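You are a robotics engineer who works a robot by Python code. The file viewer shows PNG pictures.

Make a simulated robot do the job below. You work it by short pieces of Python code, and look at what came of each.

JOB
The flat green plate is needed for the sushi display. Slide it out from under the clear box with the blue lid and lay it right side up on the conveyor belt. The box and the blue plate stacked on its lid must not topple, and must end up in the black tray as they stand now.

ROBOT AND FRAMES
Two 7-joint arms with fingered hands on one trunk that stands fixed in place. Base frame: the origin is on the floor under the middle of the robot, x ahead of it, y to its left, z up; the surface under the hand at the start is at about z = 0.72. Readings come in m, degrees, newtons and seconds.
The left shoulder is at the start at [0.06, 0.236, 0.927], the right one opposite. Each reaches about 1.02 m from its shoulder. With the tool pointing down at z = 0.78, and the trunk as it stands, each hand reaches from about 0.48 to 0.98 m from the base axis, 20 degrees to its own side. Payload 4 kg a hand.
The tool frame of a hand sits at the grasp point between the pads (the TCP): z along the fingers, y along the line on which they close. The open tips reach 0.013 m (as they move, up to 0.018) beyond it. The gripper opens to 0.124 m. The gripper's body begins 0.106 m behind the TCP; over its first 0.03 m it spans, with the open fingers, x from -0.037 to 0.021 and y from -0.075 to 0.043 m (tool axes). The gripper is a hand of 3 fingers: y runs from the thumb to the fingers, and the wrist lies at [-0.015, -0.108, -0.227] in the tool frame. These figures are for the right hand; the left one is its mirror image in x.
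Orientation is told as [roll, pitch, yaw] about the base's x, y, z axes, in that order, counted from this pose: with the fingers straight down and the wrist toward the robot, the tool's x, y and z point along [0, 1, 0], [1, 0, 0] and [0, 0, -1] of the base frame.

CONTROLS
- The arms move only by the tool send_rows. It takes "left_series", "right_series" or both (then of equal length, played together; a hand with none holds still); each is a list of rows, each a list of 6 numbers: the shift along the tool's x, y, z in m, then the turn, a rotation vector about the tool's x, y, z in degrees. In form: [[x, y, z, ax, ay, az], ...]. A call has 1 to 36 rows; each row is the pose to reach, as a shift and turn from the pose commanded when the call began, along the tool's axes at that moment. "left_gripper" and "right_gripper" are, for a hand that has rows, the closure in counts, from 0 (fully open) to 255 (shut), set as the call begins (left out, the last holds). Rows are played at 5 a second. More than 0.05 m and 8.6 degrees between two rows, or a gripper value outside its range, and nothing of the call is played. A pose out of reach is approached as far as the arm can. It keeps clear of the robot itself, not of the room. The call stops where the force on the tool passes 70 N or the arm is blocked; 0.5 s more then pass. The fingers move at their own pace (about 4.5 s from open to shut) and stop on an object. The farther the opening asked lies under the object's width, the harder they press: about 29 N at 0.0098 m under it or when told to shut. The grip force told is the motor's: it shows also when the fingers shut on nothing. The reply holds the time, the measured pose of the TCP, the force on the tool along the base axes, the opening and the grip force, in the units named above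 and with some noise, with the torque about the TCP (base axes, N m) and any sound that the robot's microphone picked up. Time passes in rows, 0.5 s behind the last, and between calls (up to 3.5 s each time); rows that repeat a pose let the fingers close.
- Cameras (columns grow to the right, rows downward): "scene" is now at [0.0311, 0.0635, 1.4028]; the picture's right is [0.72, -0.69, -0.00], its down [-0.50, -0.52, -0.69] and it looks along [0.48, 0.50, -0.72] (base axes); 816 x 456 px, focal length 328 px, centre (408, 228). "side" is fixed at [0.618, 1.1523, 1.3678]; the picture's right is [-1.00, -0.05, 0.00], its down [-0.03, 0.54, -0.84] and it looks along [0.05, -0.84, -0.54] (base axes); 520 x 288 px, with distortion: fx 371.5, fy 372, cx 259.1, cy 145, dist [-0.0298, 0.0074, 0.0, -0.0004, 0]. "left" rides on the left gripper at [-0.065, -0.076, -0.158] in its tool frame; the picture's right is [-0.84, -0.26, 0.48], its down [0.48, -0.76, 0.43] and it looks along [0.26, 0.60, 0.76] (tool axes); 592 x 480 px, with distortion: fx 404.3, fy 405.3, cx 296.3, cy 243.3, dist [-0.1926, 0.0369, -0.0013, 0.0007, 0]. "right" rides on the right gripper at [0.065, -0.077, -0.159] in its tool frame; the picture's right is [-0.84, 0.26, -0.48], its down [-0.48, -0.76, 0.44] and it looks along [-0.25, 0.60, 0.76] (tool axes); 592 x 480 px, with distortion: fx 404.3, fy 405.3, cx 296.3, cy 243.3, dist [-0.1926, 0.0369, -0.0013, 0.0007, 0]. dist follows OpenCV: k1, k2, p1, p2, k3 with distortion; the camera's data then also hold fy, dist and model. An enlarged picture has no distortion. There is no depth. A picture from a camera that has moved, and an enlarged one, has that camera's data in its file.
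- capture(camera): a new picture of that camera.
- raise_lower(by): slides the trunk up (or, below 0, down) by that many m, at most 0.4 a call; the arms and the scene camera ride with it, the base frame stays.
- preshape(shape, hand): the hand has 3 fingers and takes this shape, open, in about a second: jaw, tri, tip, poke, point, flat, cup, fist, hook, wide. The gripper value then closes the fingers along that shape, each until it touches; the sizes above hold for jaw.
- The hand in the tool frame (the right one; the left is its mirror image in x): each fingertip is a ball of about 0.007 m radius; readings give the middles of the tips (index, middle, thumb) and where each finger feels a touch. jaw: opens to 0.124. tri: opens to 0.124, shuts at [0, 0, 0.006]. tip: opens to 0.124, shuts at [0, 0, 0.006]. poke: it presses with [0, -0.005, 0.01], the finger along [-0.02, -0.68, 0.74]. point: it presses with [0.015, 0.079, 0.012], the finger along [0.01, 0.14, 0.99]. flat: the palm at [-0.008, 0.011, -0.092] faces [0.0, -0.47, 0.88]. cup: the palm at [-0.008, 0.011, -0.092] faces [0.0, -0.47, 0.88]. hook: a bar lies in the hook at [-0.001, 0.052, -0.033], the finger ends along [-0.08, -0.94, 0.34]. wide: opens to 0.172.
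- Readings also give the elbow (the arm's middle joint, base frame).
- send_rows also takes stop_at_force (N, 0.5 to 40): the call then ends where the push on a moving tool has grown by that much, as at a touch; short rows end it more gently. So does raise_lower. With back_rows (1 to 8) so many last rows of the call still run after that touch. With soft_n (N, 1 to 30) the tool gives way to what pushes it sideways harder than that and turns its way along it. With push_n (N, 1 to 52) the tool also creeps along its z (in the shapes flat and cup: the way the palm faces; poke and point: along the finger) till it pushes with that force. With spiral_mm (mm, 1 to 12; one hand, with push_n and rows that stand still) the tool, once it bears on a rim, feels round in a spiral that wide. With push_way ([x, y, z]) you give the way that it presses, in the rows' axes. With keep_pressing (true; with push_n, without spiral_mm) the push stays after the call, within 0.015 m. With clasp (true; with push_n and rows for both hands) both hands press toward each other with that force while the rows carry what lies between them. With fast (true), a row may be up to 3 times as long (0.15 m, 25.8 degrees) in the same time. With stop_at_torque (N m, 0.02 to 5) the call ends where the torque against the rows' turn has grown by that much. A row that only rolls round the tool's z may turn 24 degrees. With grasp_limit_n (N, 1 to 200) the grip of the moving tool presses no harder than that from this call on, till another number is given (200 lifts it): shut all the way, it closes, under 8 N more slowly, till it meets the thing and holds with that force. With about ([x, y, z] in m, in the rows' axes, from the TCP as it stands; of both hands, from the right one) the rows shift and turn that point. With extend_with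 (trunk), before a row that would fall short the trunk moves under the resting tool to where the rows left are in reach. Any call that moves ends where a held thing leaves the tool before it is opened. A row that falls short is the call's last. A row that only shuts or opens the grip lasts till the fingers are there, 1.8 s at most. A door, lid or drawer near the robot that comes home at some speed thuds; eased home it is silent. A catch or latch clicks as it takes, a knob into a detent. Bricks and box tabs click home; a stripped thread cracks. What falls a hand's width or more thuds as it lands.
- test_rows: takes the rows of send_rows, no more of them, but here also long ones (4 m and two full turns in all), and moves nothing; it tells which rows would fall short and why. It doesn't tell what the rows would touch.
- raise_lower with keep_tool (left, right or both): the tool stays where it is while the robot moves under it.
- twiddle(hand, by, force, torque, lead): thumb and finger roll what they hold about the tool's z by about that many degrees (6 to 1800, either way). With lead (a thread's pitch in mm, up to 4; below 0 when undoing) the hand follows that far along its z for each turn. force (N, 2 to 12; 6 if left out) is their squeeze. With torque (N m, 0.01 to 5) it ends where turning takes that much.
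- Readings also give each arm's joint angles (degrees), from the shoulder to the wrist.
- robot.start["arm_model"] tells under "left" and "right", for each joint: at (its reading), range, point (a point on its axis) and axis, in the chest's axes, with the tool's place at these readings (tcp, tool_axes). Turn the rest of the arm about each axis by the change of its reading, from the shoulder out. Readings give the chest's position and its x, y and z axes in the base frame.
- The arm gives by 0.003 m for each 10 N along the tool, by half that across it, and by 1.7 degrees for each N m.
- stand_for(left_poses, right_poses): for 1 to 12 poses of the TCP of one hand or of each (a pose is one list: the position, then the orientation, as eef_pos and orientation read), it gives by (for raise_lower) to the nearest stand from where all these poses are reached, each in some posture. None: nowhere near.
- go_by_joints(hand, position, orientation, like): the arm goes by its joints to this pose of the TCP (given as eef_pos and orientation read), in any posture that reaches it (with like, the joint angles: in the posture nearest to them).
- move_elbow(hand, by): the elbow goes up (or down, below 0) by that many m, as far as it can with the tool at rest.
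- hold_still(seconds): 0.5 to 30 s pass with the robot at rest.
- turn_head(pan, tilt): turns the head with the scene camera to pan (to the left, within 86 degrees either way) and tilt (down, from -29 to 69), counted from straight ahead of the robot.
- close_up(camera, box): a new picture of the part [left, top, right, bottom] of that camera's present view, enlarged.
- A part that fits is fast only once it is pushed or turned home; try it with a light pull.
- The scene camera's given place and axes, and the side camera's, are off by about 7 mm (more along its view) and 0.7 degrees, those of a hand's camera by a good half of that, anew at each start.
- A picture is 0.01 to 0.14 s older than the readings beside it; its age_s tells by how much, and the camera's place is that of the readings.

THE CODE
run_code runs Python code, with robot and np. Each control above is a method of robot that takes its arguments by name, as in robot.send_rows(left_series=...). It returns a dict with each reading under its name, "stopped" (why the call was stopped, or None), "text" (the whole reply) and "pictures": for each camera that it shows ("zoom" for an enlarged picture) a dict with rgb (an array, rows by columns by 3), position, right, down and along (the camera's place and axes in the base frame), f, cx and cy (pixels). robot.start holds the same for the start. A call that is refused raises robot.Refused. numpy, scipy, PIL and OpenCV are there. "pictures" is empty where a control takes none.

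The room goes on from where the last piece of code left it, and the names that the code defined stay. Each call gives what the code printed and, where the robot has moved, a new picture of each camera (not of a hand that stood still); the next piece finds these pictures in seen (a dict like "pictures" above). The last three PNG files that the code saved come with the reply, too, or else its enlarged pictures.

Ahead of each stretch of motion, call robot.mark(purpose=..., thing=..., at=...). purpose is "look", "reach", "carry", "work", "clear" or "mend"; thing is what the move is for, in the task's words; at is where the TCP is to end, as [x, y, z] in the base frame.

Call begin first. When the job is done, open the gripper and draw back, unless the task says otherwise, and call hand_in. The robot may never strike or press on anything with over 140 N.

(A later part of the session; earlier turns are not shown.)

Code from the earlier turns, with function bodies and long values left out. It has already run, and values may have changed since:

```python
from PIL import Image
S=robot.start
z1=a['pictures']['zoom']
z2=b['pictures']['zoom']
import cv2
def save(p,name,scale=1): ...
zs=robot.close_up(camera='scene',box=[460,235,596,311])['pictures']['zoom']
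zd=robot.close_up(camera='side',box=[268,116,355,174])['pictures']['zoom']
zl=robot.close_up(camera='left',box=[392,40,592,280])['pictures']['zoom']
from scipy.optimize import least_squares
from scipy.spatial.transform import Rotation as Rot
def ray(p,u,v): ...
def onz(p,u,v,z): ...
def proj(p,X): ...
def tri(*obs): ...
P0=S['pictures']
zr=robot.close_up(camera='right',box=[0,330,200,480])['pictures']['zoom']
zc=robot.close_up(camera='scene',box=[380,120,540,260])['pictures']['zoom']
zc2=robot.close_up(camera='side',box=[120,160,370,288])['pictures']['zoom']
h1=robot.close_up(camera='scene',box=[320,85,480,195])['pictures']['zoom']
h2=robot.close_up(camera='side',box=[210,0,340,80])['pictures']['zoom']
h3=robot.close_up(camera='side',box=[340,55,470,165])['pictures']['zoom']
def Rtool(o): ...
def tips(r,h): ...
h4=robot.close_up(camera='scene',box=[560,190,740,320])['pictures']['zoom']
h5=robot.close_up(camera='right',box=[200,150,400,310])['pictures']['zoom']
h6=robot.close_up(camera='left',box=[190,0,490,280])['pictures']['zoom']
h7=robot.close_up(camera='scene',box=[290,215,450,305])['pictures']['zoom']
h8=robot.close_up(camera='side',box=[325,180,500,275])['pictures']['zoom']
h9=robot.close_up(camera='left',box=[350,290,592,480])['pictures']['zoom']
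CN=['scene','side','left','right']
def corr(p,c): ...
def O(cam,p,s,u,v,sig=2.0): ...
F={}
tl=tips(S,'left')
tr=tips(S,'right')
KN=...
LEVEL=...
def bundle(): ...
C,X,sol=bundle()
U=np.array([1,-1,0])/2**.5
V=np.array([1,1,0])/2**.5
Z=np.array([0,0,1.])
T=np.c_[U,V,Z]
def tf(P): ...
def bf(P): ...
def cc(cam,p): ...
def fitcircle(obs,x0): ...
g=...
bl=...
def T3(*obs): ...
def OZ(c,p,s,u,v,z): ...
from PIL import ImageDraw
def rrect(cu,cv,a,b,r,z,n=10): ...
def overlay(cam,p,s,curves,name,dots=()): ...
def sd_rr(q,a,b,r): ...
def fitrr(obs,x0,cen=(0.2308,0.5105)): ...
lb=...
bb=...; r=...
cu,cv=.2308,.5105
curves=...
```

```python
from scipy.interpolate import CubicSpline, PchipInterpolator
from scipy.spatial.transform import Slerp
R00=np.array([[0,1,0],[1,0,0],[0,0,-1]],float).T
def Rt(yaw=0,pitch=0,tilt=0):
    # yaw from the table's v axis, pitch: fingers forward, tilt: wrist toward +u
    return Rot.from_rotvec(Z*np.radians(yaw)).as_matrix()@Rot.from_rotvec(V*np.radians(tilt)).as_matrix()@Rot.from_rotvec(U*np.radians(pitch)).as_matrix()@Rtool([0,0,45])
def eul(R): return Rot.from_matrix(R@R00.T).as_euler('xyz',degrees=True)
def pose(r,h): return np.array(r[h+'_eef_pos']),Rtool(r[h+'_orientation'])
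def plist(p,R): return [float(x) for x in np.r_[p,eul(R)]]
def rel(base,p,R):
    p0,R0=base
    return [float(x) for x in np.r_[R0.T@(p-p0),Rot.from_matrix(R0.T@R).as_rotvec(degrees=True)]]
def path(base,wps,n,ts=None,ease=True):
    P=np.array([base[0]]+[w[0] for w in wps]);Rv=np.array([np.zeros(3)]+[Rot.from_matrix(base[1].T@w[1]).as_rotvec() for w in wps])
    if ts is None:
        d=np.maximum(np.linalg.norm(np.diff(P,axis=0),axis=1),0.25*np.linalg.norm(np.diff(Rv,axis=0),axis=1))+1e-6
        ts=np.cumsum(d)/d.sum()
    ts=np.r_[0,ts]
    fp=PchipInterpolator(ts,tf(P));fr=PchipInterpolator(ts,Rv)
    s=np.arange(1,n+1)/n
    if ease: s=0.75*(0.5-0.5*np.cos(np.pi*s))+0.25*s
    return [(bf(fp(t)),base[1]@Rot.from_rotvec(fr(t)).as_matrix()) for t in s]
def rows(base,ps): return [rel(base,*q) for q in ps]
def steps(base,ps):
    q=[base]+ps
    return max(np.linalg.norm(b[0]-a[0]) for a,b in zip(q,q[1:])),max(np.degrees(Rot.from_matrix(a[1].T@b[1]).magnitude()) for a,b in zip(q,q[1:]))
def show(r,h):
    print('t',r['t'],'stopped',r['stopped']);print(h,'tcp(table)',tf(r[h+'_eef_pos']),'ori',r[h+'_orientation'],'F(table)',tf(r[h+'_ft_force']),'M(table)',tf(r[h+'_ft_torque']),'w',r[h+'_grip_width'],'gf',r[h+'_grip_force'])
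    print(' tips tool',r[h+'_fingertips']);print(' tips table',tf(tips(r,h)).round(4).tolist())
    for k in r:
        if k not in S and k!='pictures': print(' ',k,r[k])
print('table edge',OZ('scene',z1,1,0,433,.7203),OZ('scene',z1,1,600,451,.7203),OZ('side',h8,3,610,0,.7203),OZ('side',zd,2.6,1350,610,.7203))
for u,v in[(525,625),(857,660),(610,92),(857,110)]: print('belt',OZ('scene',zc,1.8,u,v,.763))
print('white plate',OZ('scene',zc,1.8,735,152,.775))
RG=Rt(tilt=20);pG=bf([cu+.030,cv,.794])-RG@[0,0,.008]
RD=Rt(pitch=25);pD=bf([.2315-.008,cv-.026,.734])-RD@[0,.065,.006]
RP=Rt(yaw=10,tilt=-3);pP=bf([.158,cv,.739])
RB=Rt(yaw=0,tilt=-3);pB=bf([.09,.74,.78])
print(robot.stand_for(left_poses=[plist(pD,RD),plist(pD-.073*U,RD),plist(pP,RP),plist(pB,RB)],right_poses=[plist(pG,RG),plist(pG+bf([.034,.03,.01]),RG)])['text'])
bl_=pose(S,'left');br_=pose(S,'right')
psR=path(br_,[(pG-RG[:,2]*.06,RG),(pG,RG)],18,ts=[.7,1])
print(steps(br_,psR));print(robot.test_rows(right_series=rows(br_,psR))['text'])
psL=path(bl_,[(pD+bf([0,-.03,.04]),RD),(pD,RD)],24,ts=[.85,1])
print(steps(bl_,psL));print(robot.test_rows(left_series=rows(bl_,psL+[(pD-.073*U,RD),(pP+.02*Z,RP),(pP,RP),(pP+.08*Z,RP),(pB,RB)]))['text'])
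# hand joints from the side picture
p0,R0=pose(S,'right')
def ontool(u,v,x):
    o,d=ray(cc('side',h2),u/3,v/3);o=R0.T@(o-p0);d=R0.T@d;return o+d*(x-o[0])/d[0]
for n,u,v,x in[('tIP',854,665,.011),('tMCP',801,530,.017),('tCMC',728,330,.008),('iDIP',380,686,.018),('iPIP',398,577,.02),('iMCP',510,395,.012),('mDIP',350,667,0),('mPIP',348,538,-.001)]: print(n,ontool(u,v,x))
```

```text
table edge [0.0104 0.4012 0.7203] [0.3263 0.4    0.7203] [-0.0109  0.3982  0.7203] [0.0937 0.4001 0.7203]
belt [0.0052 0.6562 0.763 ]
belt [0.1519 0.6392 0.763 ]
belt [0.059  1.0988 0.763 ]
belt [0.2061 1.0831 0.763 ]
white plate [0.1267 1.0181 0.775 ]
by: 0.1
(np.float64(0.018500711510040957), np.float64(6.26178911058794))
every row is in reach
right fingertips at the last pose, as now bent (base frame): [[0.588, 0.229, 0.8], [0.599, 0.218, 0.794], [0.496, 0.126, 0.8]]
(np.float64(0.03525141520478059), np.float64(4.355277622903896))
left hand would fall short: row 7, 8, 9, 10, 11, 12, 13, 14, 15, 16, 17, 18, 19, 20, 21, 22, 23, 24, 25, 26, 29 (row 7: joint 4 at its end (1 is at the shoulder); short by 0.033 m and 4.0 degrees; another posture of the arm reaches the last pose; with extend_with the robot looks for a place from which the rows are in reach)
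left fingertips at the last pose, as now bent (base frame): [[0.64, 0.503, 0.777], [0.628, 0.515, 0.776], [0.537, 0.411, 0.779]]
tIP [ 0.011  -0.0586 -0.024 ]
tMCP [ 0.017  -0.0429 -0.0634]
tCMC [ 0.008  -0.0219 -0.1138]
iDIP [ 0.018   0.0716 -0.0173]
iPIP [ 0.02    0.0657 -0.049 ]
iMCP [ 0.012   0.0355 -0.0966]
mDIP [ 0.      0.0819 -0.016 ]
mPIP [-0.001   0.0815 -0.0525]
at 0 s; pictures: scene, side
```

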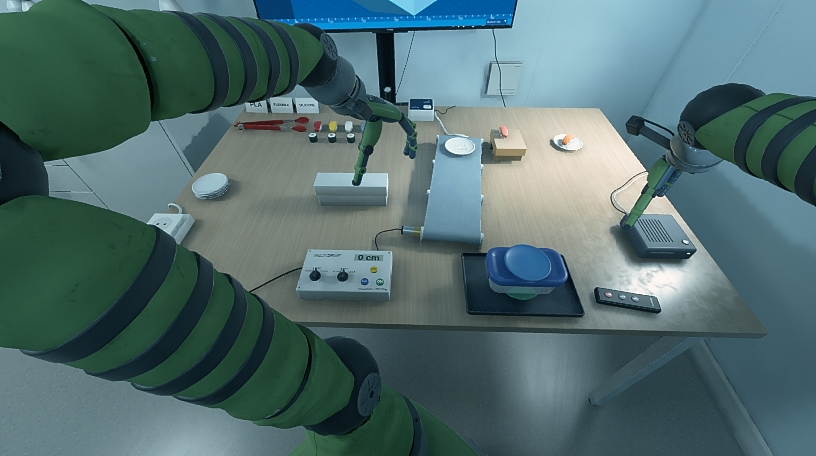

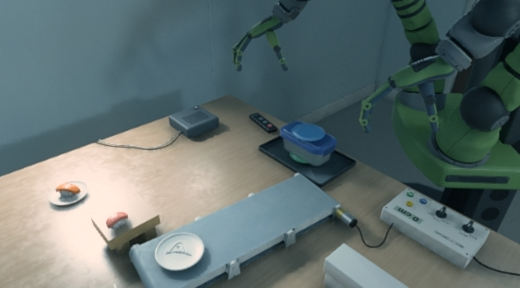

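```python
AM=S['arm_model']
def fk(h,q,chest=None):
    m=AM[h];R=np.eye(3);t=np.zeros(3);pts=[]
    for i in range(7):
        p=np.array(m['point'][i]);a=np.array(m['axis'][i]);a/=np.linalg.norm(a)
        pts.append(R@p+t)
        Ri=Rot.from_rotvec(a*np.radians(q[i]-m['at'][i])).as_matrix()
        t=t+R@(p-Ri@p);R=R@Ri
    c=np.array(S['chest position']) if chest is None else chest
    return R@m['tcp']+t+c,R@np.array(m['tool_axes']).T,np.array(pts)+c
q=np.array(AM['left']['at'])
for j4 in(100,122,135,140,147):
    q[3]=j4;_,_,pt=fk('left',q);print(j4,np.linalg.norm(pt[5]-pt[1]))
def wrist(p,R,h='left'): return p+R@np.array([.015 if h=='left' else -.015,-.108,-.227])
sh=np.array([.06,.236,.927])
for name,p,R in[('drag0',pD,RD),('drag1',pD-.073*U,RD),('pick',pP,RP),('belt',pB,RB)]:
    w=wrist(p,R);print(name,w,np.linalg.norm(w-sh))
for yaw in(-135,-110,-90,-60,-45,-20,0,20):
  for pit in (10,20):
    R=Rt(yaw=yaw,pitch=pit);d=Rot.from_rotvec(Z*np.radians(yaw)).apply(V)
    p=bf([.2315,cv,.735])-.033*d-R@[-.015,.079,.012]
    print(yaw,pit,wrist(p,R),np.linalg.norm(wrist(p,R)-sh),np.linalg.norm(wrist(p-.073*U,R)-sh),robot.stand_for(left_poses=[plist(p,R),plist(p-.073*U,R),plist(pP,RP)])['text'])
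```

```text
100 0.5548959960103427
122 0.4421689648268235
135 0.36770430863177145
140 0.33777597130450004
147 0.29484425639644246
drag0 [0.3095 0.0147 0.8721] 0.33804200757216796
drag1 [0.2579 0.0663 0.8721] 0.26644058068179505
pick [0.3888 0.1762 0.9649] 0.33629120288469155
belt [0.4915 0.4022 1.0059] 0.46913588311502585
-135 10 [0.5547 0.4559 0.9379] 0.5414753948318664 0.519771290328762 by: 0.0
-135 20 [0.5547 0.4877 0.8956] 0.5559342400792392 0.537878124534703 by: 0.0
-110 10 [0.4425 0.4444 0.9379] 0.43576012974972633 0.42099412028790256 by: 0.0
-110 20 [0.4291 0.4732 0.8956] 0.4398789171142715 0.4303556956874777 by: 0.0
-90 10 [0.363  0.4014 0.9379] 0.34536227740592457 0.3322646348769102 by: 0.0
-90 20 [0.3405 0.4239 0.8956] 0.33906275236554406 0.3327636894347571 by: 0.0
-60 10 [0.2826 0.2932 0.9379] 0.23008238937472464 0.20296085112999007 by: 0.3
-60 20 [0.2519 0.3014 0.8956] 0.20513504939694396 0.1853562110550736 by: 0.2
-45 10 [0.266  0.2273 0.9379] 0.20648434619737788 0.16061329854483847 by: 0.3
-45 20 [0.2342 0.2273 0.8956] 0.1772245335621515 0.13361432655222474 by: 0.3
-20 10 [0.2776 0.1152 0.9379] 0.24911376268905733 0.18013862595685567 by: 0.3
-20 20 [0.2487 0.1017 0.8956] 0.23375309198925068 0.16315917122701085 by: 0.3
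0 10 [0.3206 0.0356 0.9379] 0.3288950040008519 0.2567335346372789 by: -0.2
0 20 [0.2981 0.0131 0.8956] 0.3276327662031228 0.25511451083883996 by: -0.2
20 10 [ 0.3882 -0.0245  0.9379] 0.41911311651531374 0.3467212458070611 by: 0.0
20 20 [ 0.3747 -0.0533  0.8956] 0.4286331760419106 0.3559467209038047 by: 0.0
at 0 s; pictures: scene, side
```

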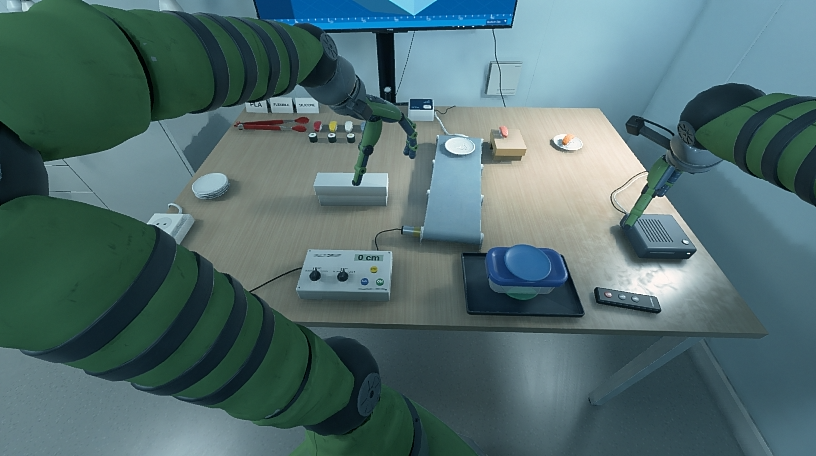

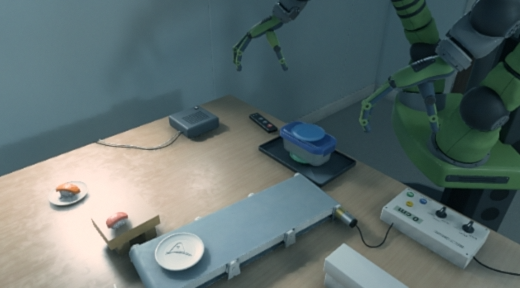

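```python
PT=np.array([-.015,.079,.012])
for yaw1,yaw2 in[(-120,-160),(-125,-175),(-135,-185)]:
    R1=Rt(yaw=yaw1,pitch=15);p1=bf([.2315-.028,cv+.014,.728])-R1@PT
    R2=Rt(yaw=yaw2);R3=Rt(yaw=-130)
    ps=path(bl_,[(p1+bf([-.03,.02,.05]),R1),(p1,R1)],16,ts=[.8,1])+[(p1-.073*U,R1),(pP+.04*Z,R2),(pP,R2),(pP+.08*Z,R2),(pB,R3),(pB,R2)]
    print(yaw1,yaw2,robot.test_rows(left_series=rows(bl_,ps))['text'])
def enh(p,box,name,s=4,lo=2,hi=98):
    a=p['rgb'][box[1]:box[3],box[0]:box[2]].astype(np.float32)
    g=cv2.GaussianBlur(a[...,1],(0,0),1.0)
    g=cv2.createCLAHE(6.0,(3,3)).apply(np.clip(g*256,0,65535).astype(np.uint16)).astype(np.float32)
    l,h=np.percentile(g,[lo,hi]);g=np.clip((g-l)/(h-l),0,1)*255
    im=cv2.applyColorMap(g.astype(np.uint8),cv2.COLORMAP_TURBO)[...,::-1]
    Image.fromarray(im).resize((im.shape[1]*s,im.shape[0]*s),Image.LANCZOS).save(name)
def topview(cam,p,c,z,half=.06,n=720):
    g=np.linspace(-half,half,n);uu,vv=np.meshgrid(g,-g)
    P=bf(np.c_[uu.ravel()+c[0],vv.ravel()+c[1],np.full(n*n,z)])
    q=proj(cc(cam,p),P).reshape(n,n,2).astype(np.float32)
    return cv2.remap(p['rgb'],q[...,0]-.5,q[...,1]-.5,cv2.INTER_CUBIC)
ims=[]
for cam,p in(('scene',zs),('side',zd),('left',zl)):
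    a=topview(cam,p,(.2306,.5106),.808,n=480)[...,1].astype(np.float32);a=cv2.GaussianBlur(a,(0,0),2)
    m=a[240,240];ims.append(np.clip((a-m)*9+128,0,255).astype(np.uint8))
Image.fromarray(np.hstack(ims)).save('a.png')
```

```text
-120 -160 every row is in reach
left fingertips at the last pose, as now bent (base frame): [[0.549, 0.401, 0.776], [0.565, 0.393, 0.776], [0.615, 0.522, 0.779]]
-125 -175 every row is in reach
left fingertips at the last pose, as now bent (base frame): [[0.535, 0.412, 0.776], [0.548, 0.401, 0.776], [0.63, 0.513, 0.779]]
-135 -185 every row is in reach
left fingertips at the last pose, as now bent (base frame): [[0.528, 0.421, 0.776], [0.539, 0.408, 0.776], [0.638, 0.504, 0.779]]
at 0 s; pictures: scene, side, a.png
```

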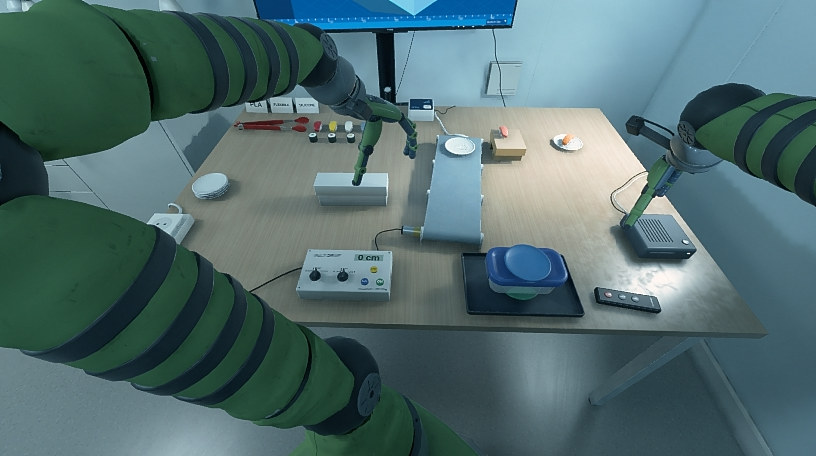

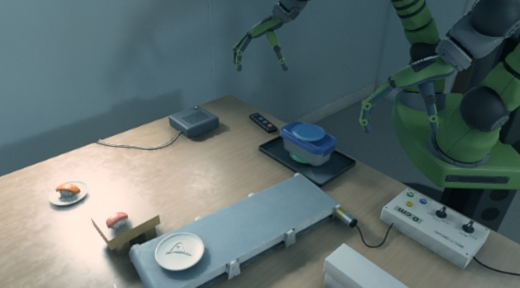

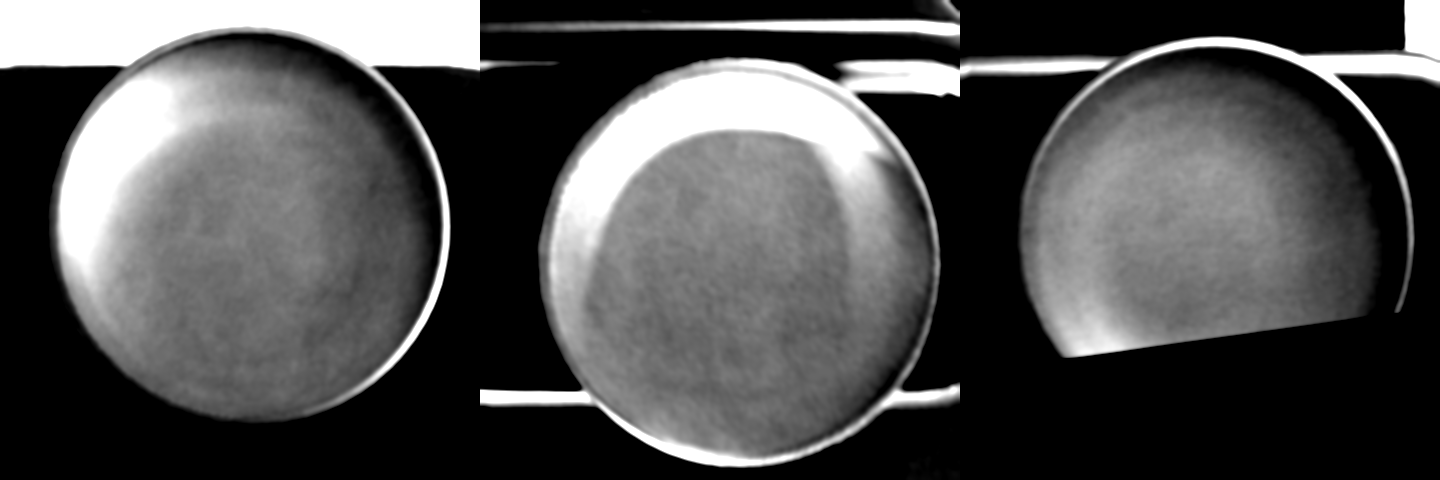

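```python
def sd_ext(P,c,a,b,r,z0,z1,rr=0.):
    d=np.c_[sd_rr(P[:,:2]-c[:2],a,b,r)+rr,np.abs(P[:,2]-(z0+z1)/2)-(z1-z0)/2+rr]
    return np.linalg.norm(np.maximum(d,0),axis=1)+np.minimum(d.max(1),0)-rr
def scene_sd(P,sh=(0,0,0)):
    Q=P-np.array(sh);c=np.array([cu,cv])
    o={'body':np.minimum(sd_ext(Q,c,.0745,.0375,.024,.735,.79,.004),sd_ext(Q,c,.077,.041,.026,.765,.79)),
       'lid':np.minimum(sd_ext(Q,c,.084,.0487,.029,.787,.806,.002),sd_ext(Q,c,.0855,.025,.001,.778,.799)),
       'blue':sd_ext(Q,c,.0506,.0506,.0506,.807,.813,.001),
       'wall':np.hypot(np.maximum(np.abs(sd_rr(P[:,:2]-c,.128,.083,.006))-.002,0),np.maximum(P[:,2]-.735,0)),
       'belt':sd_ext(P,np.array([.09,.86]),.09,.245,.001,.6,.765),'table':P[:,2]-.7203}
    return o
def chain(pts,rad,n=8):
    out=[]
    for (a,b),(ra,rb) in zip(zip(pts,pts[1:]),zip(rad,rad[1:])):
        for t in np.linspace(0,1,n): out.append(np.r_[np.array(a)*(1-t)+np.array(b)*t,ra*(1-t)+rb*t])
    return out
JAW=np.array(chain([[0,-.069,.002],[.002,-.0586,-.024],[.004,-.043,-.063],[.007,-.03,-.092],[.008,-.022,-.114]],[.0075,.011,.015,.019,.015])
 +chain([[.008,.069,.005],[.009,.0716,-.017],[.011,.066,-.049],[.012,.0355,-.097]],[.007,.01,.011,.012])
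 +chain([[-.009,.069,.005],[-.0095,.082,-.016],[-.01,.0815,-.0525],[-.012,.04,-.1]],[.007,.01,.011,.014])
 +chain([[0,.025,-.11],[0,-.045,-.145]],[.022,.025]))
def clear(ps,model,h,sh=(0,0,0)):
    M=model.copy()
    if h=='left': M[:,0]*=-1
    out={}
    for p,R in ps:
        for k,d in scene_sd(tf(p+M[:,:3]@R.T),sh).items(): out[k]=min(out.get(k,9),round(float((d-M[:,3]).min()),4))
    return out
psR=path(br_,[(pG-RG[:,2]*.06,RG),(pG,RG)],16,ts=[.7,1])
c_=clear(psR,JAW,'right');print(c_,steps(br_,psR))
assert min(c_.values())>.004
robot.mark(purpose='reach',thing='clear box with the blue lid',at=pG.tolist())
r=robot.send_rows(right_series=rows(br_,psR),right_gripper=0)
show(r,'right');print('goal',tf(pG),eul(RG));print(r['chest position'])
```

```text
{'body': 0.0212, 'lid': 0.0077, 'blue': 0.0119, 'wall': 0.053, 'belt': 0.0826, 'table': 0.0664} (np.float64(0.020839762349069056), np.float64(7.011489032446712))
t 4.4 stopped None
right tcp(table) [0.2625 0.509  0.801 ] ori [20.1, 0.2, 44.8] F(table) [ 0.1414  0.5657 -0.4   ] M(table) [ 0.0354 -0.0212 -0.01  ] w 0.1238 gf 0.1
 tips tool [[0.0083, 0.0698, 0.0054], [-0.0092, 0.0683, 0.005], [0.0006, -0.0687, 0.002]]
 tips table [[0.2531, 0.5789, 0.7985], [0.2697, 0.5773, 0.7929], [0.2611, 0.4403, 0.7996]]
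  right joints allow a turn about the tool's z of [170.0, -140.0]
goal [0.2635 0.5105 0.8015] [20.  0. 45.]
[-0.0001, 0.0005, 0.9259]
at 4 s; pictures: scene, right, side
```

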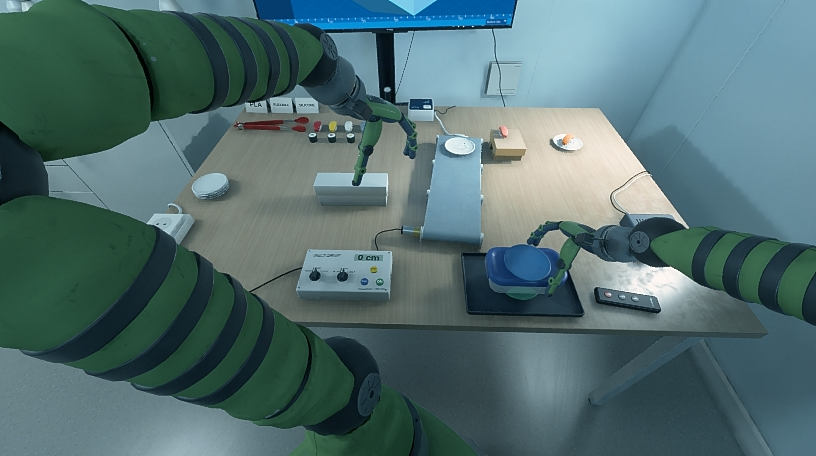

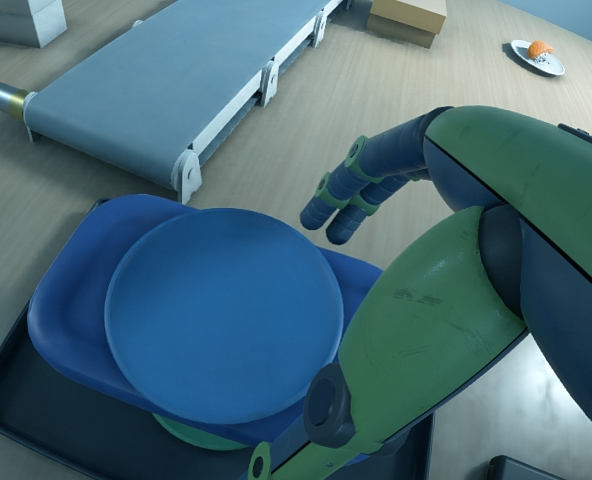

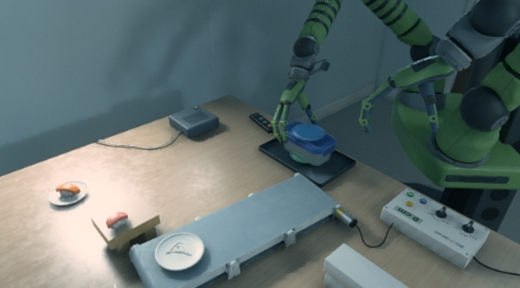

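```python
def zoom(cam,box): return robot.close_up(camera=cam,box=box)['pictures']['zoom']
def boxcurves(sh=(0,0,0)):
    d=bf(sh);return [rrect(cu,cv,.0845,.0487,.03,.7877)+d,rrect(cu,cv,.0845,.0487,.03,.802)+d,rrect(cu,cv,*bb)+d,rrect(.2306,.5106,.05,.05,.05,.812)+d]
def platec(u,v,z=.734): return rrect(u,v,.05,.05,.05,z)
trayc=rrect(.2305,.5103,.13,.085,.007,.735)
r1=r
a1=zoom('scene',[460,225,596,311]);b1=zoom('side',[262,105,355,174]);c1=seen['right']
cs=boxcurves()+[platec(.2315,.5105),trayc]
overlay('scene',a1,1.6,cs,'a.png',tips(r,'right'));overlay('side',b1,2.6,cs,'b.png',tips(r,'right'));overlay('right',c1,2,cs,'c.png',tips(r,'right'))
```

```text
at 4 s; pictures: a.png, b.png, c.png
```

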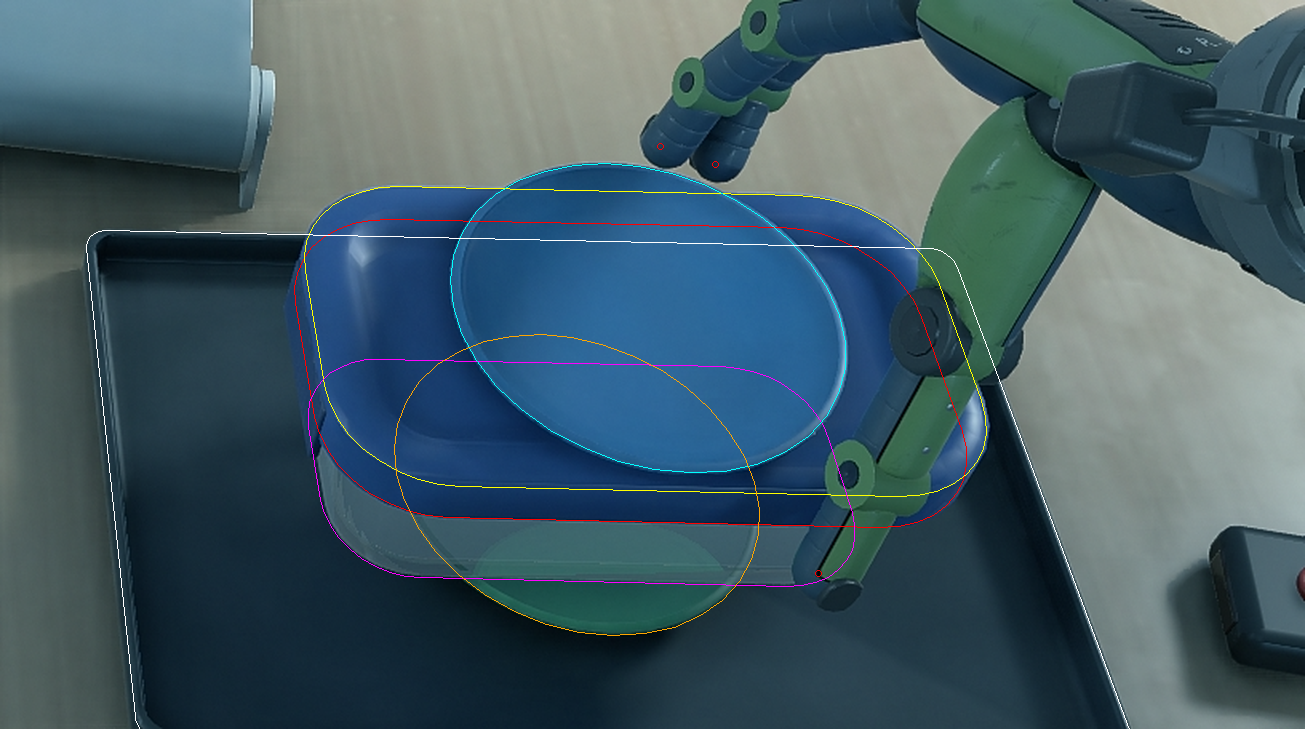

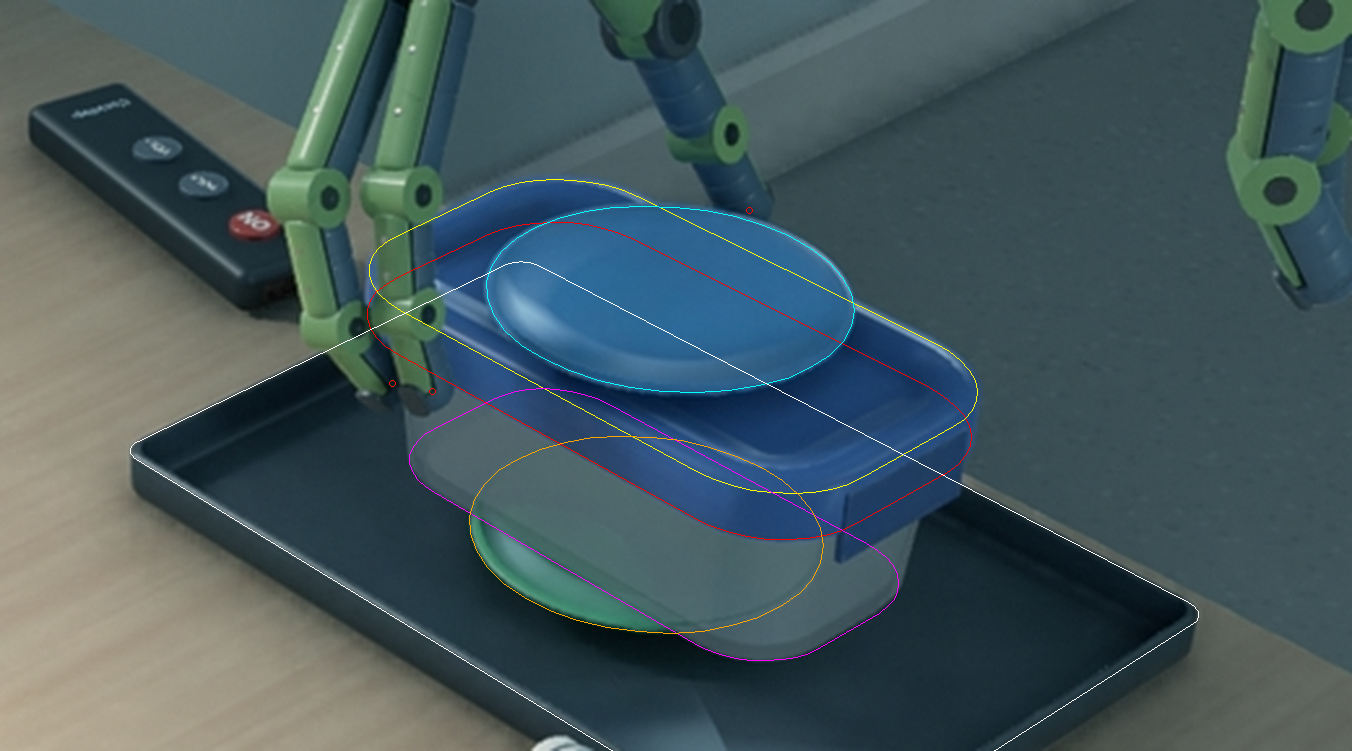

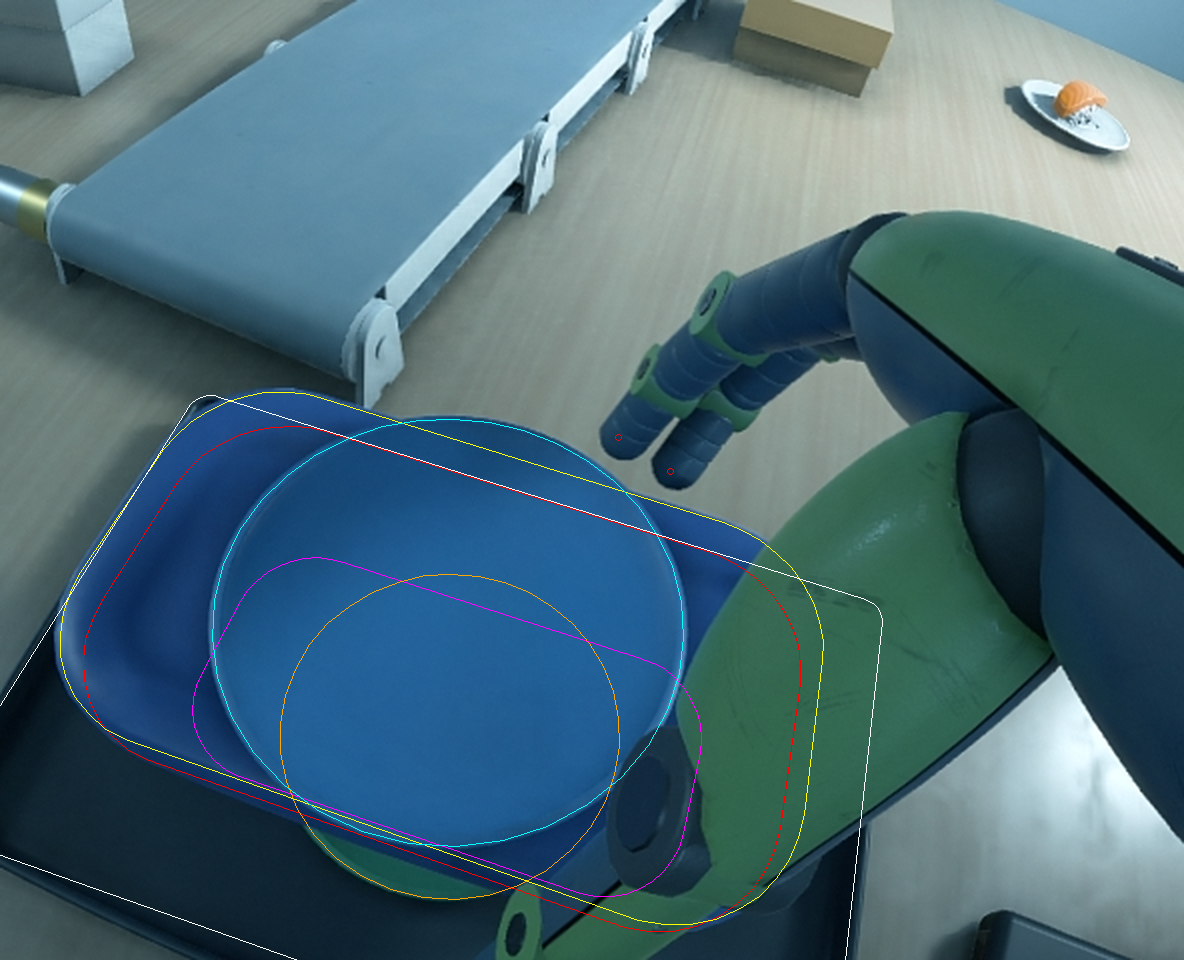

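```python
b=pose(r,'right');pG2=pG+bf([0,0,-.001])
robot.mark(purpose='reach',thing='clear box with the blue lid',at=pG2.tolist())
r=robot.send_rows(right_series=rows(b,[(pG2,RG)]*6),right_gripper=110,grasp_limit_n=22)
show(r,'right');r2=r
a1=zoom('scene',[460,225,596,311]);b1=zoom('side',[262,105,355,174]);c1=zoom('left',[442,20,592,240])
overlay('scene',a1,1.6,cs,'a.png',tips(r,'right'));overlay('side',b1,2.6,cs,'b.png',tips(r,'right'));overlay('left',c1,1.6,cs,'c.png',tips(r,'right'))
```

```text
t 6.2 stopped None
right tcp(table) [0.2622 0.51   0.8017] ori [19.9, -0.2, 45.3] F(table) [-0.0707  0.3536  0.    ] M(table) [-0.0354  0.0354  0.    ] w 0.0947 gf 21.9
 tips tool [[0.0073, 0.0541, 0.0051], [-0.0089, 0.0552, 0.0044], [-0.0017, -0.0518, 0.0065]]
 tips table [[0.2533, 0.564, 0.7996], [0.2688, 0.5652, 0.7947], [0.2619, 0.4582, 0.7948]]
  left_mean force [-0.27, -0.3, -0.05]
  right_mean force [-0.33, -0.63, 2.74]
  right_touch [[0.0071, 0.0499, 0.0043], [-0.0091, 0.0494, 0.005], [-0.0002, -0.048, 0.0016]]
  right joints allow a turn about the tool's z of [170.0, -140.0]
at 6 s; pictures: scene, right, side, a.png, b.png, c.png
```

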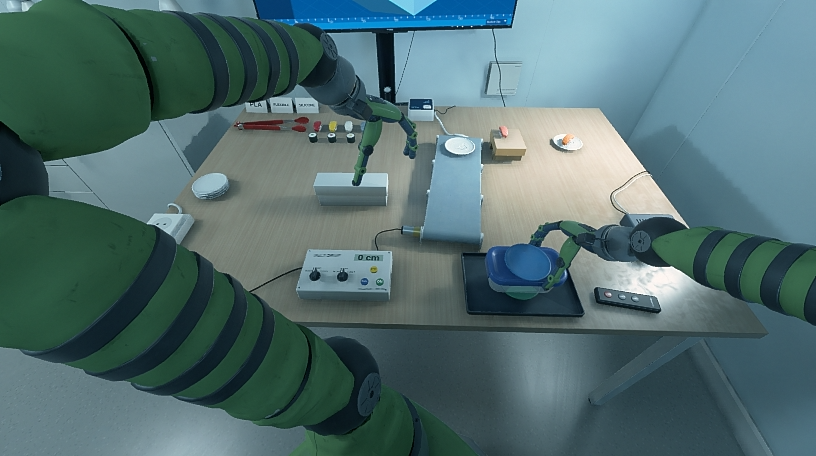

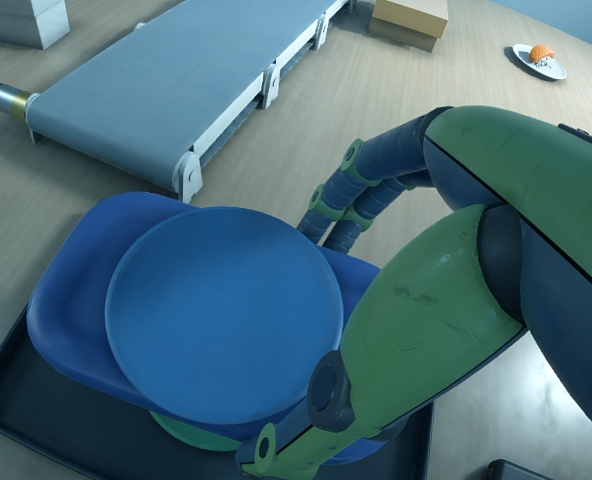

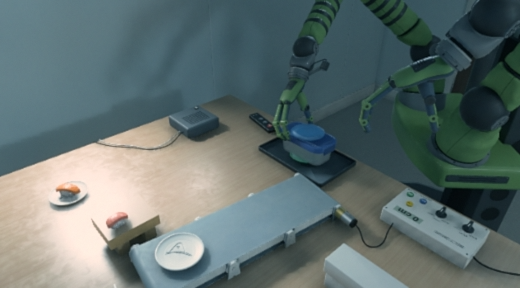

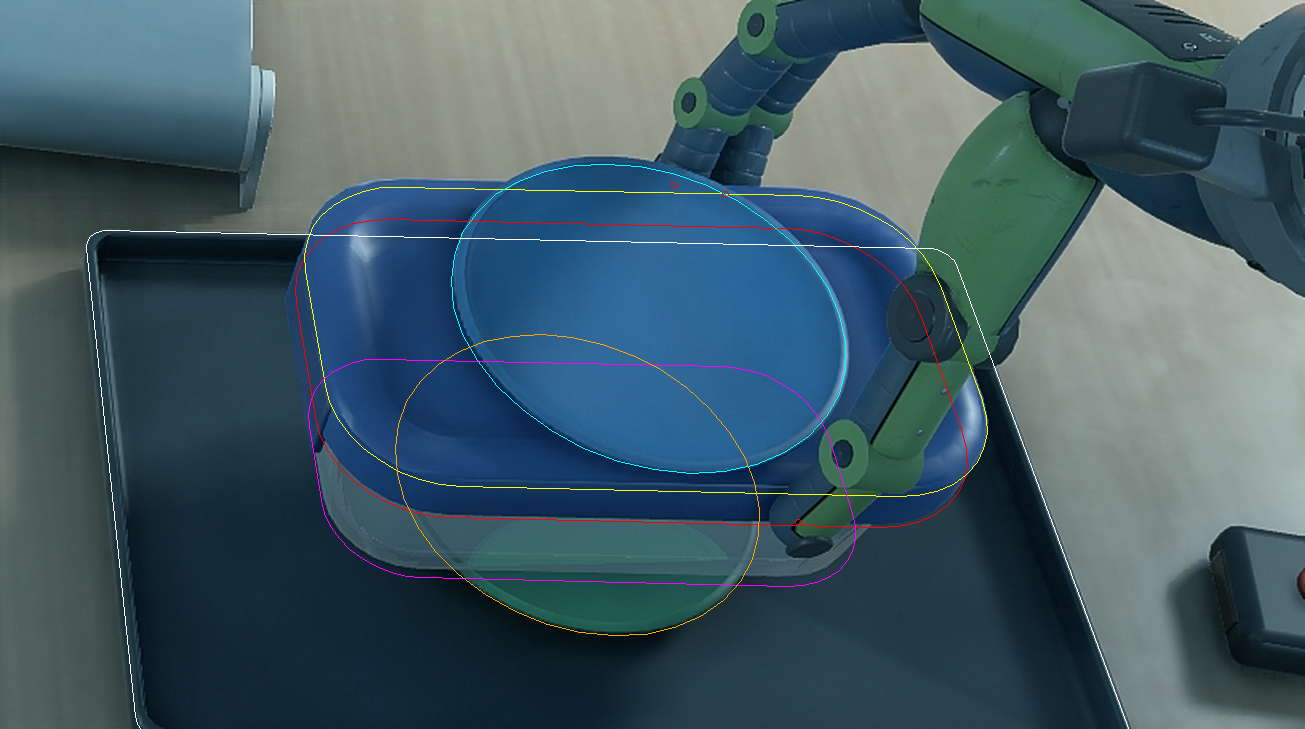

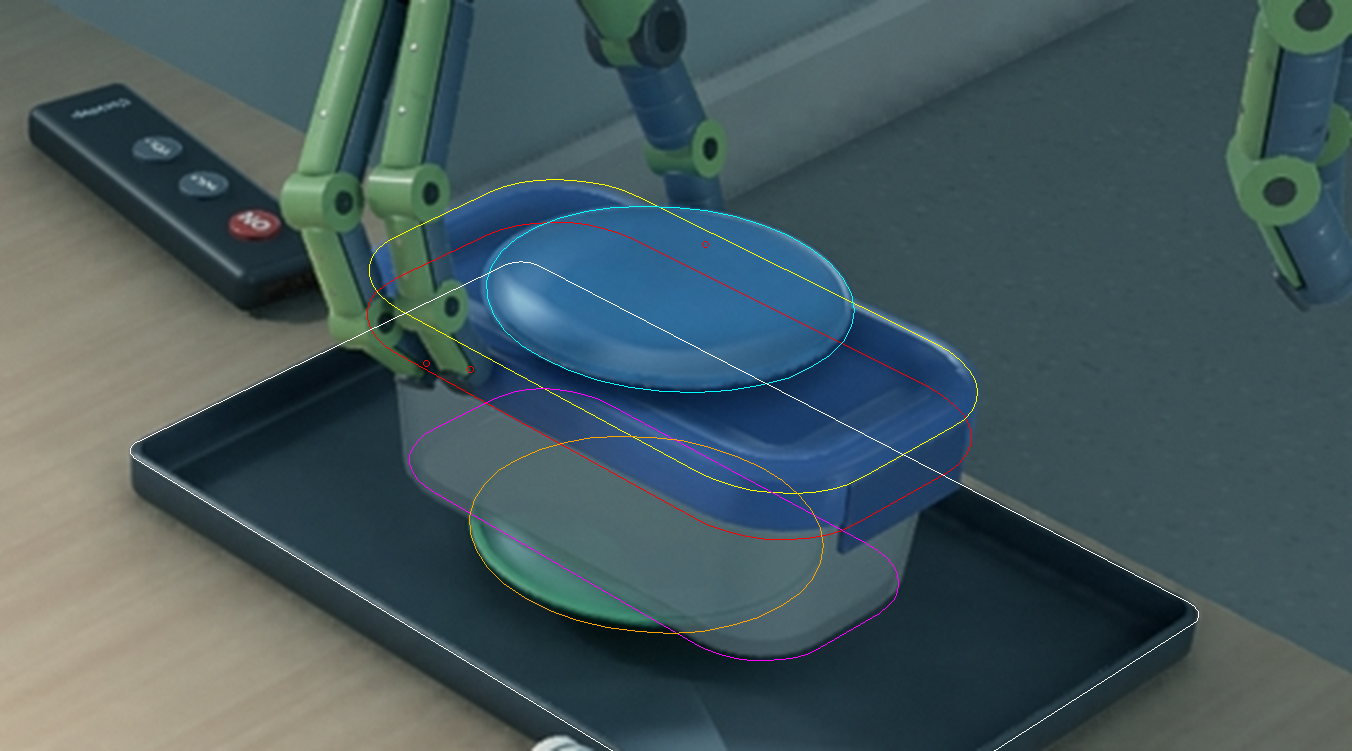

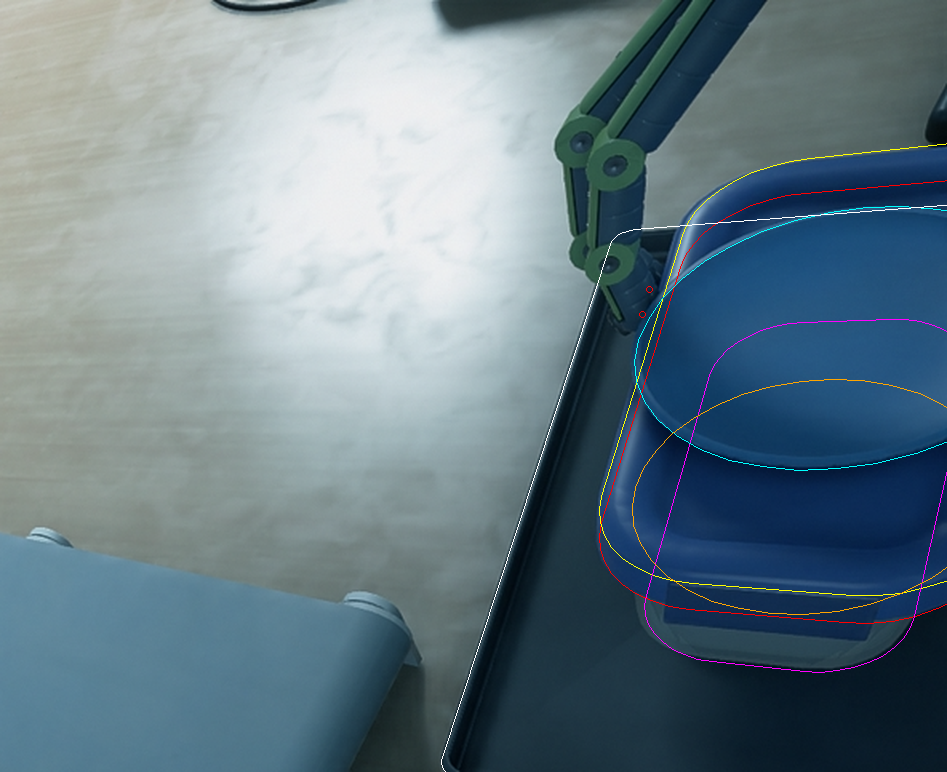

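```python
b=(pG2,RG);pL=pG2+bf([0,0,.014])
robot.mark(purpose='work',thing='clear box with the blue lid (take its weight off the green plate)',at=pL.tolist())
r=robot.send_rows(right_series=rows(b,path(b,[(pL,RG)],5)))
show(r,'right');r3=r
a1=zoom('scene',[460,225,596,311]);b1=zoom('side',[262,105,355,174]);c1=zoom('left',[442,20,592,240])
cs=boxcurves((0,0,.014))+[platec(.2315,.5105),trayc]
overlay('scene',a1,1.6,cs,'a.png',tips(r,'right'));overlay('side',b1,2.6,cs,'b.png',tips(r,'right'));overlay('left',c1,1.6,cs,'c.png',tips(r,'right'))
```

```text
t 7.8 stopped None
right tcp(table) [0.2637 0.5107 0.8156] ori [19.9, -0.2, 45.3] F(table) [ 0.1414 -0.8485 -0.6   ] M(table) [-0.0071  0.0212  0.04  ] w 0.0481 gf 0.1
 tips tool [[0.0081, 0.0304, 0.0048], [-0.0094, 0.0339, 0.005], [0.0002, -0.0295, 0.0075]]
 tips table [[0.2543, 0.5411, 0.8139], [0.2706, 0.5447, 0.8078], [0.2611, 0.4813, 0.8085]]
  right joints allow a turn about the tool's z of [160.0, -140.0]
at 8 s; pictures: scene, right, side, a.png, b.png, c.png
```

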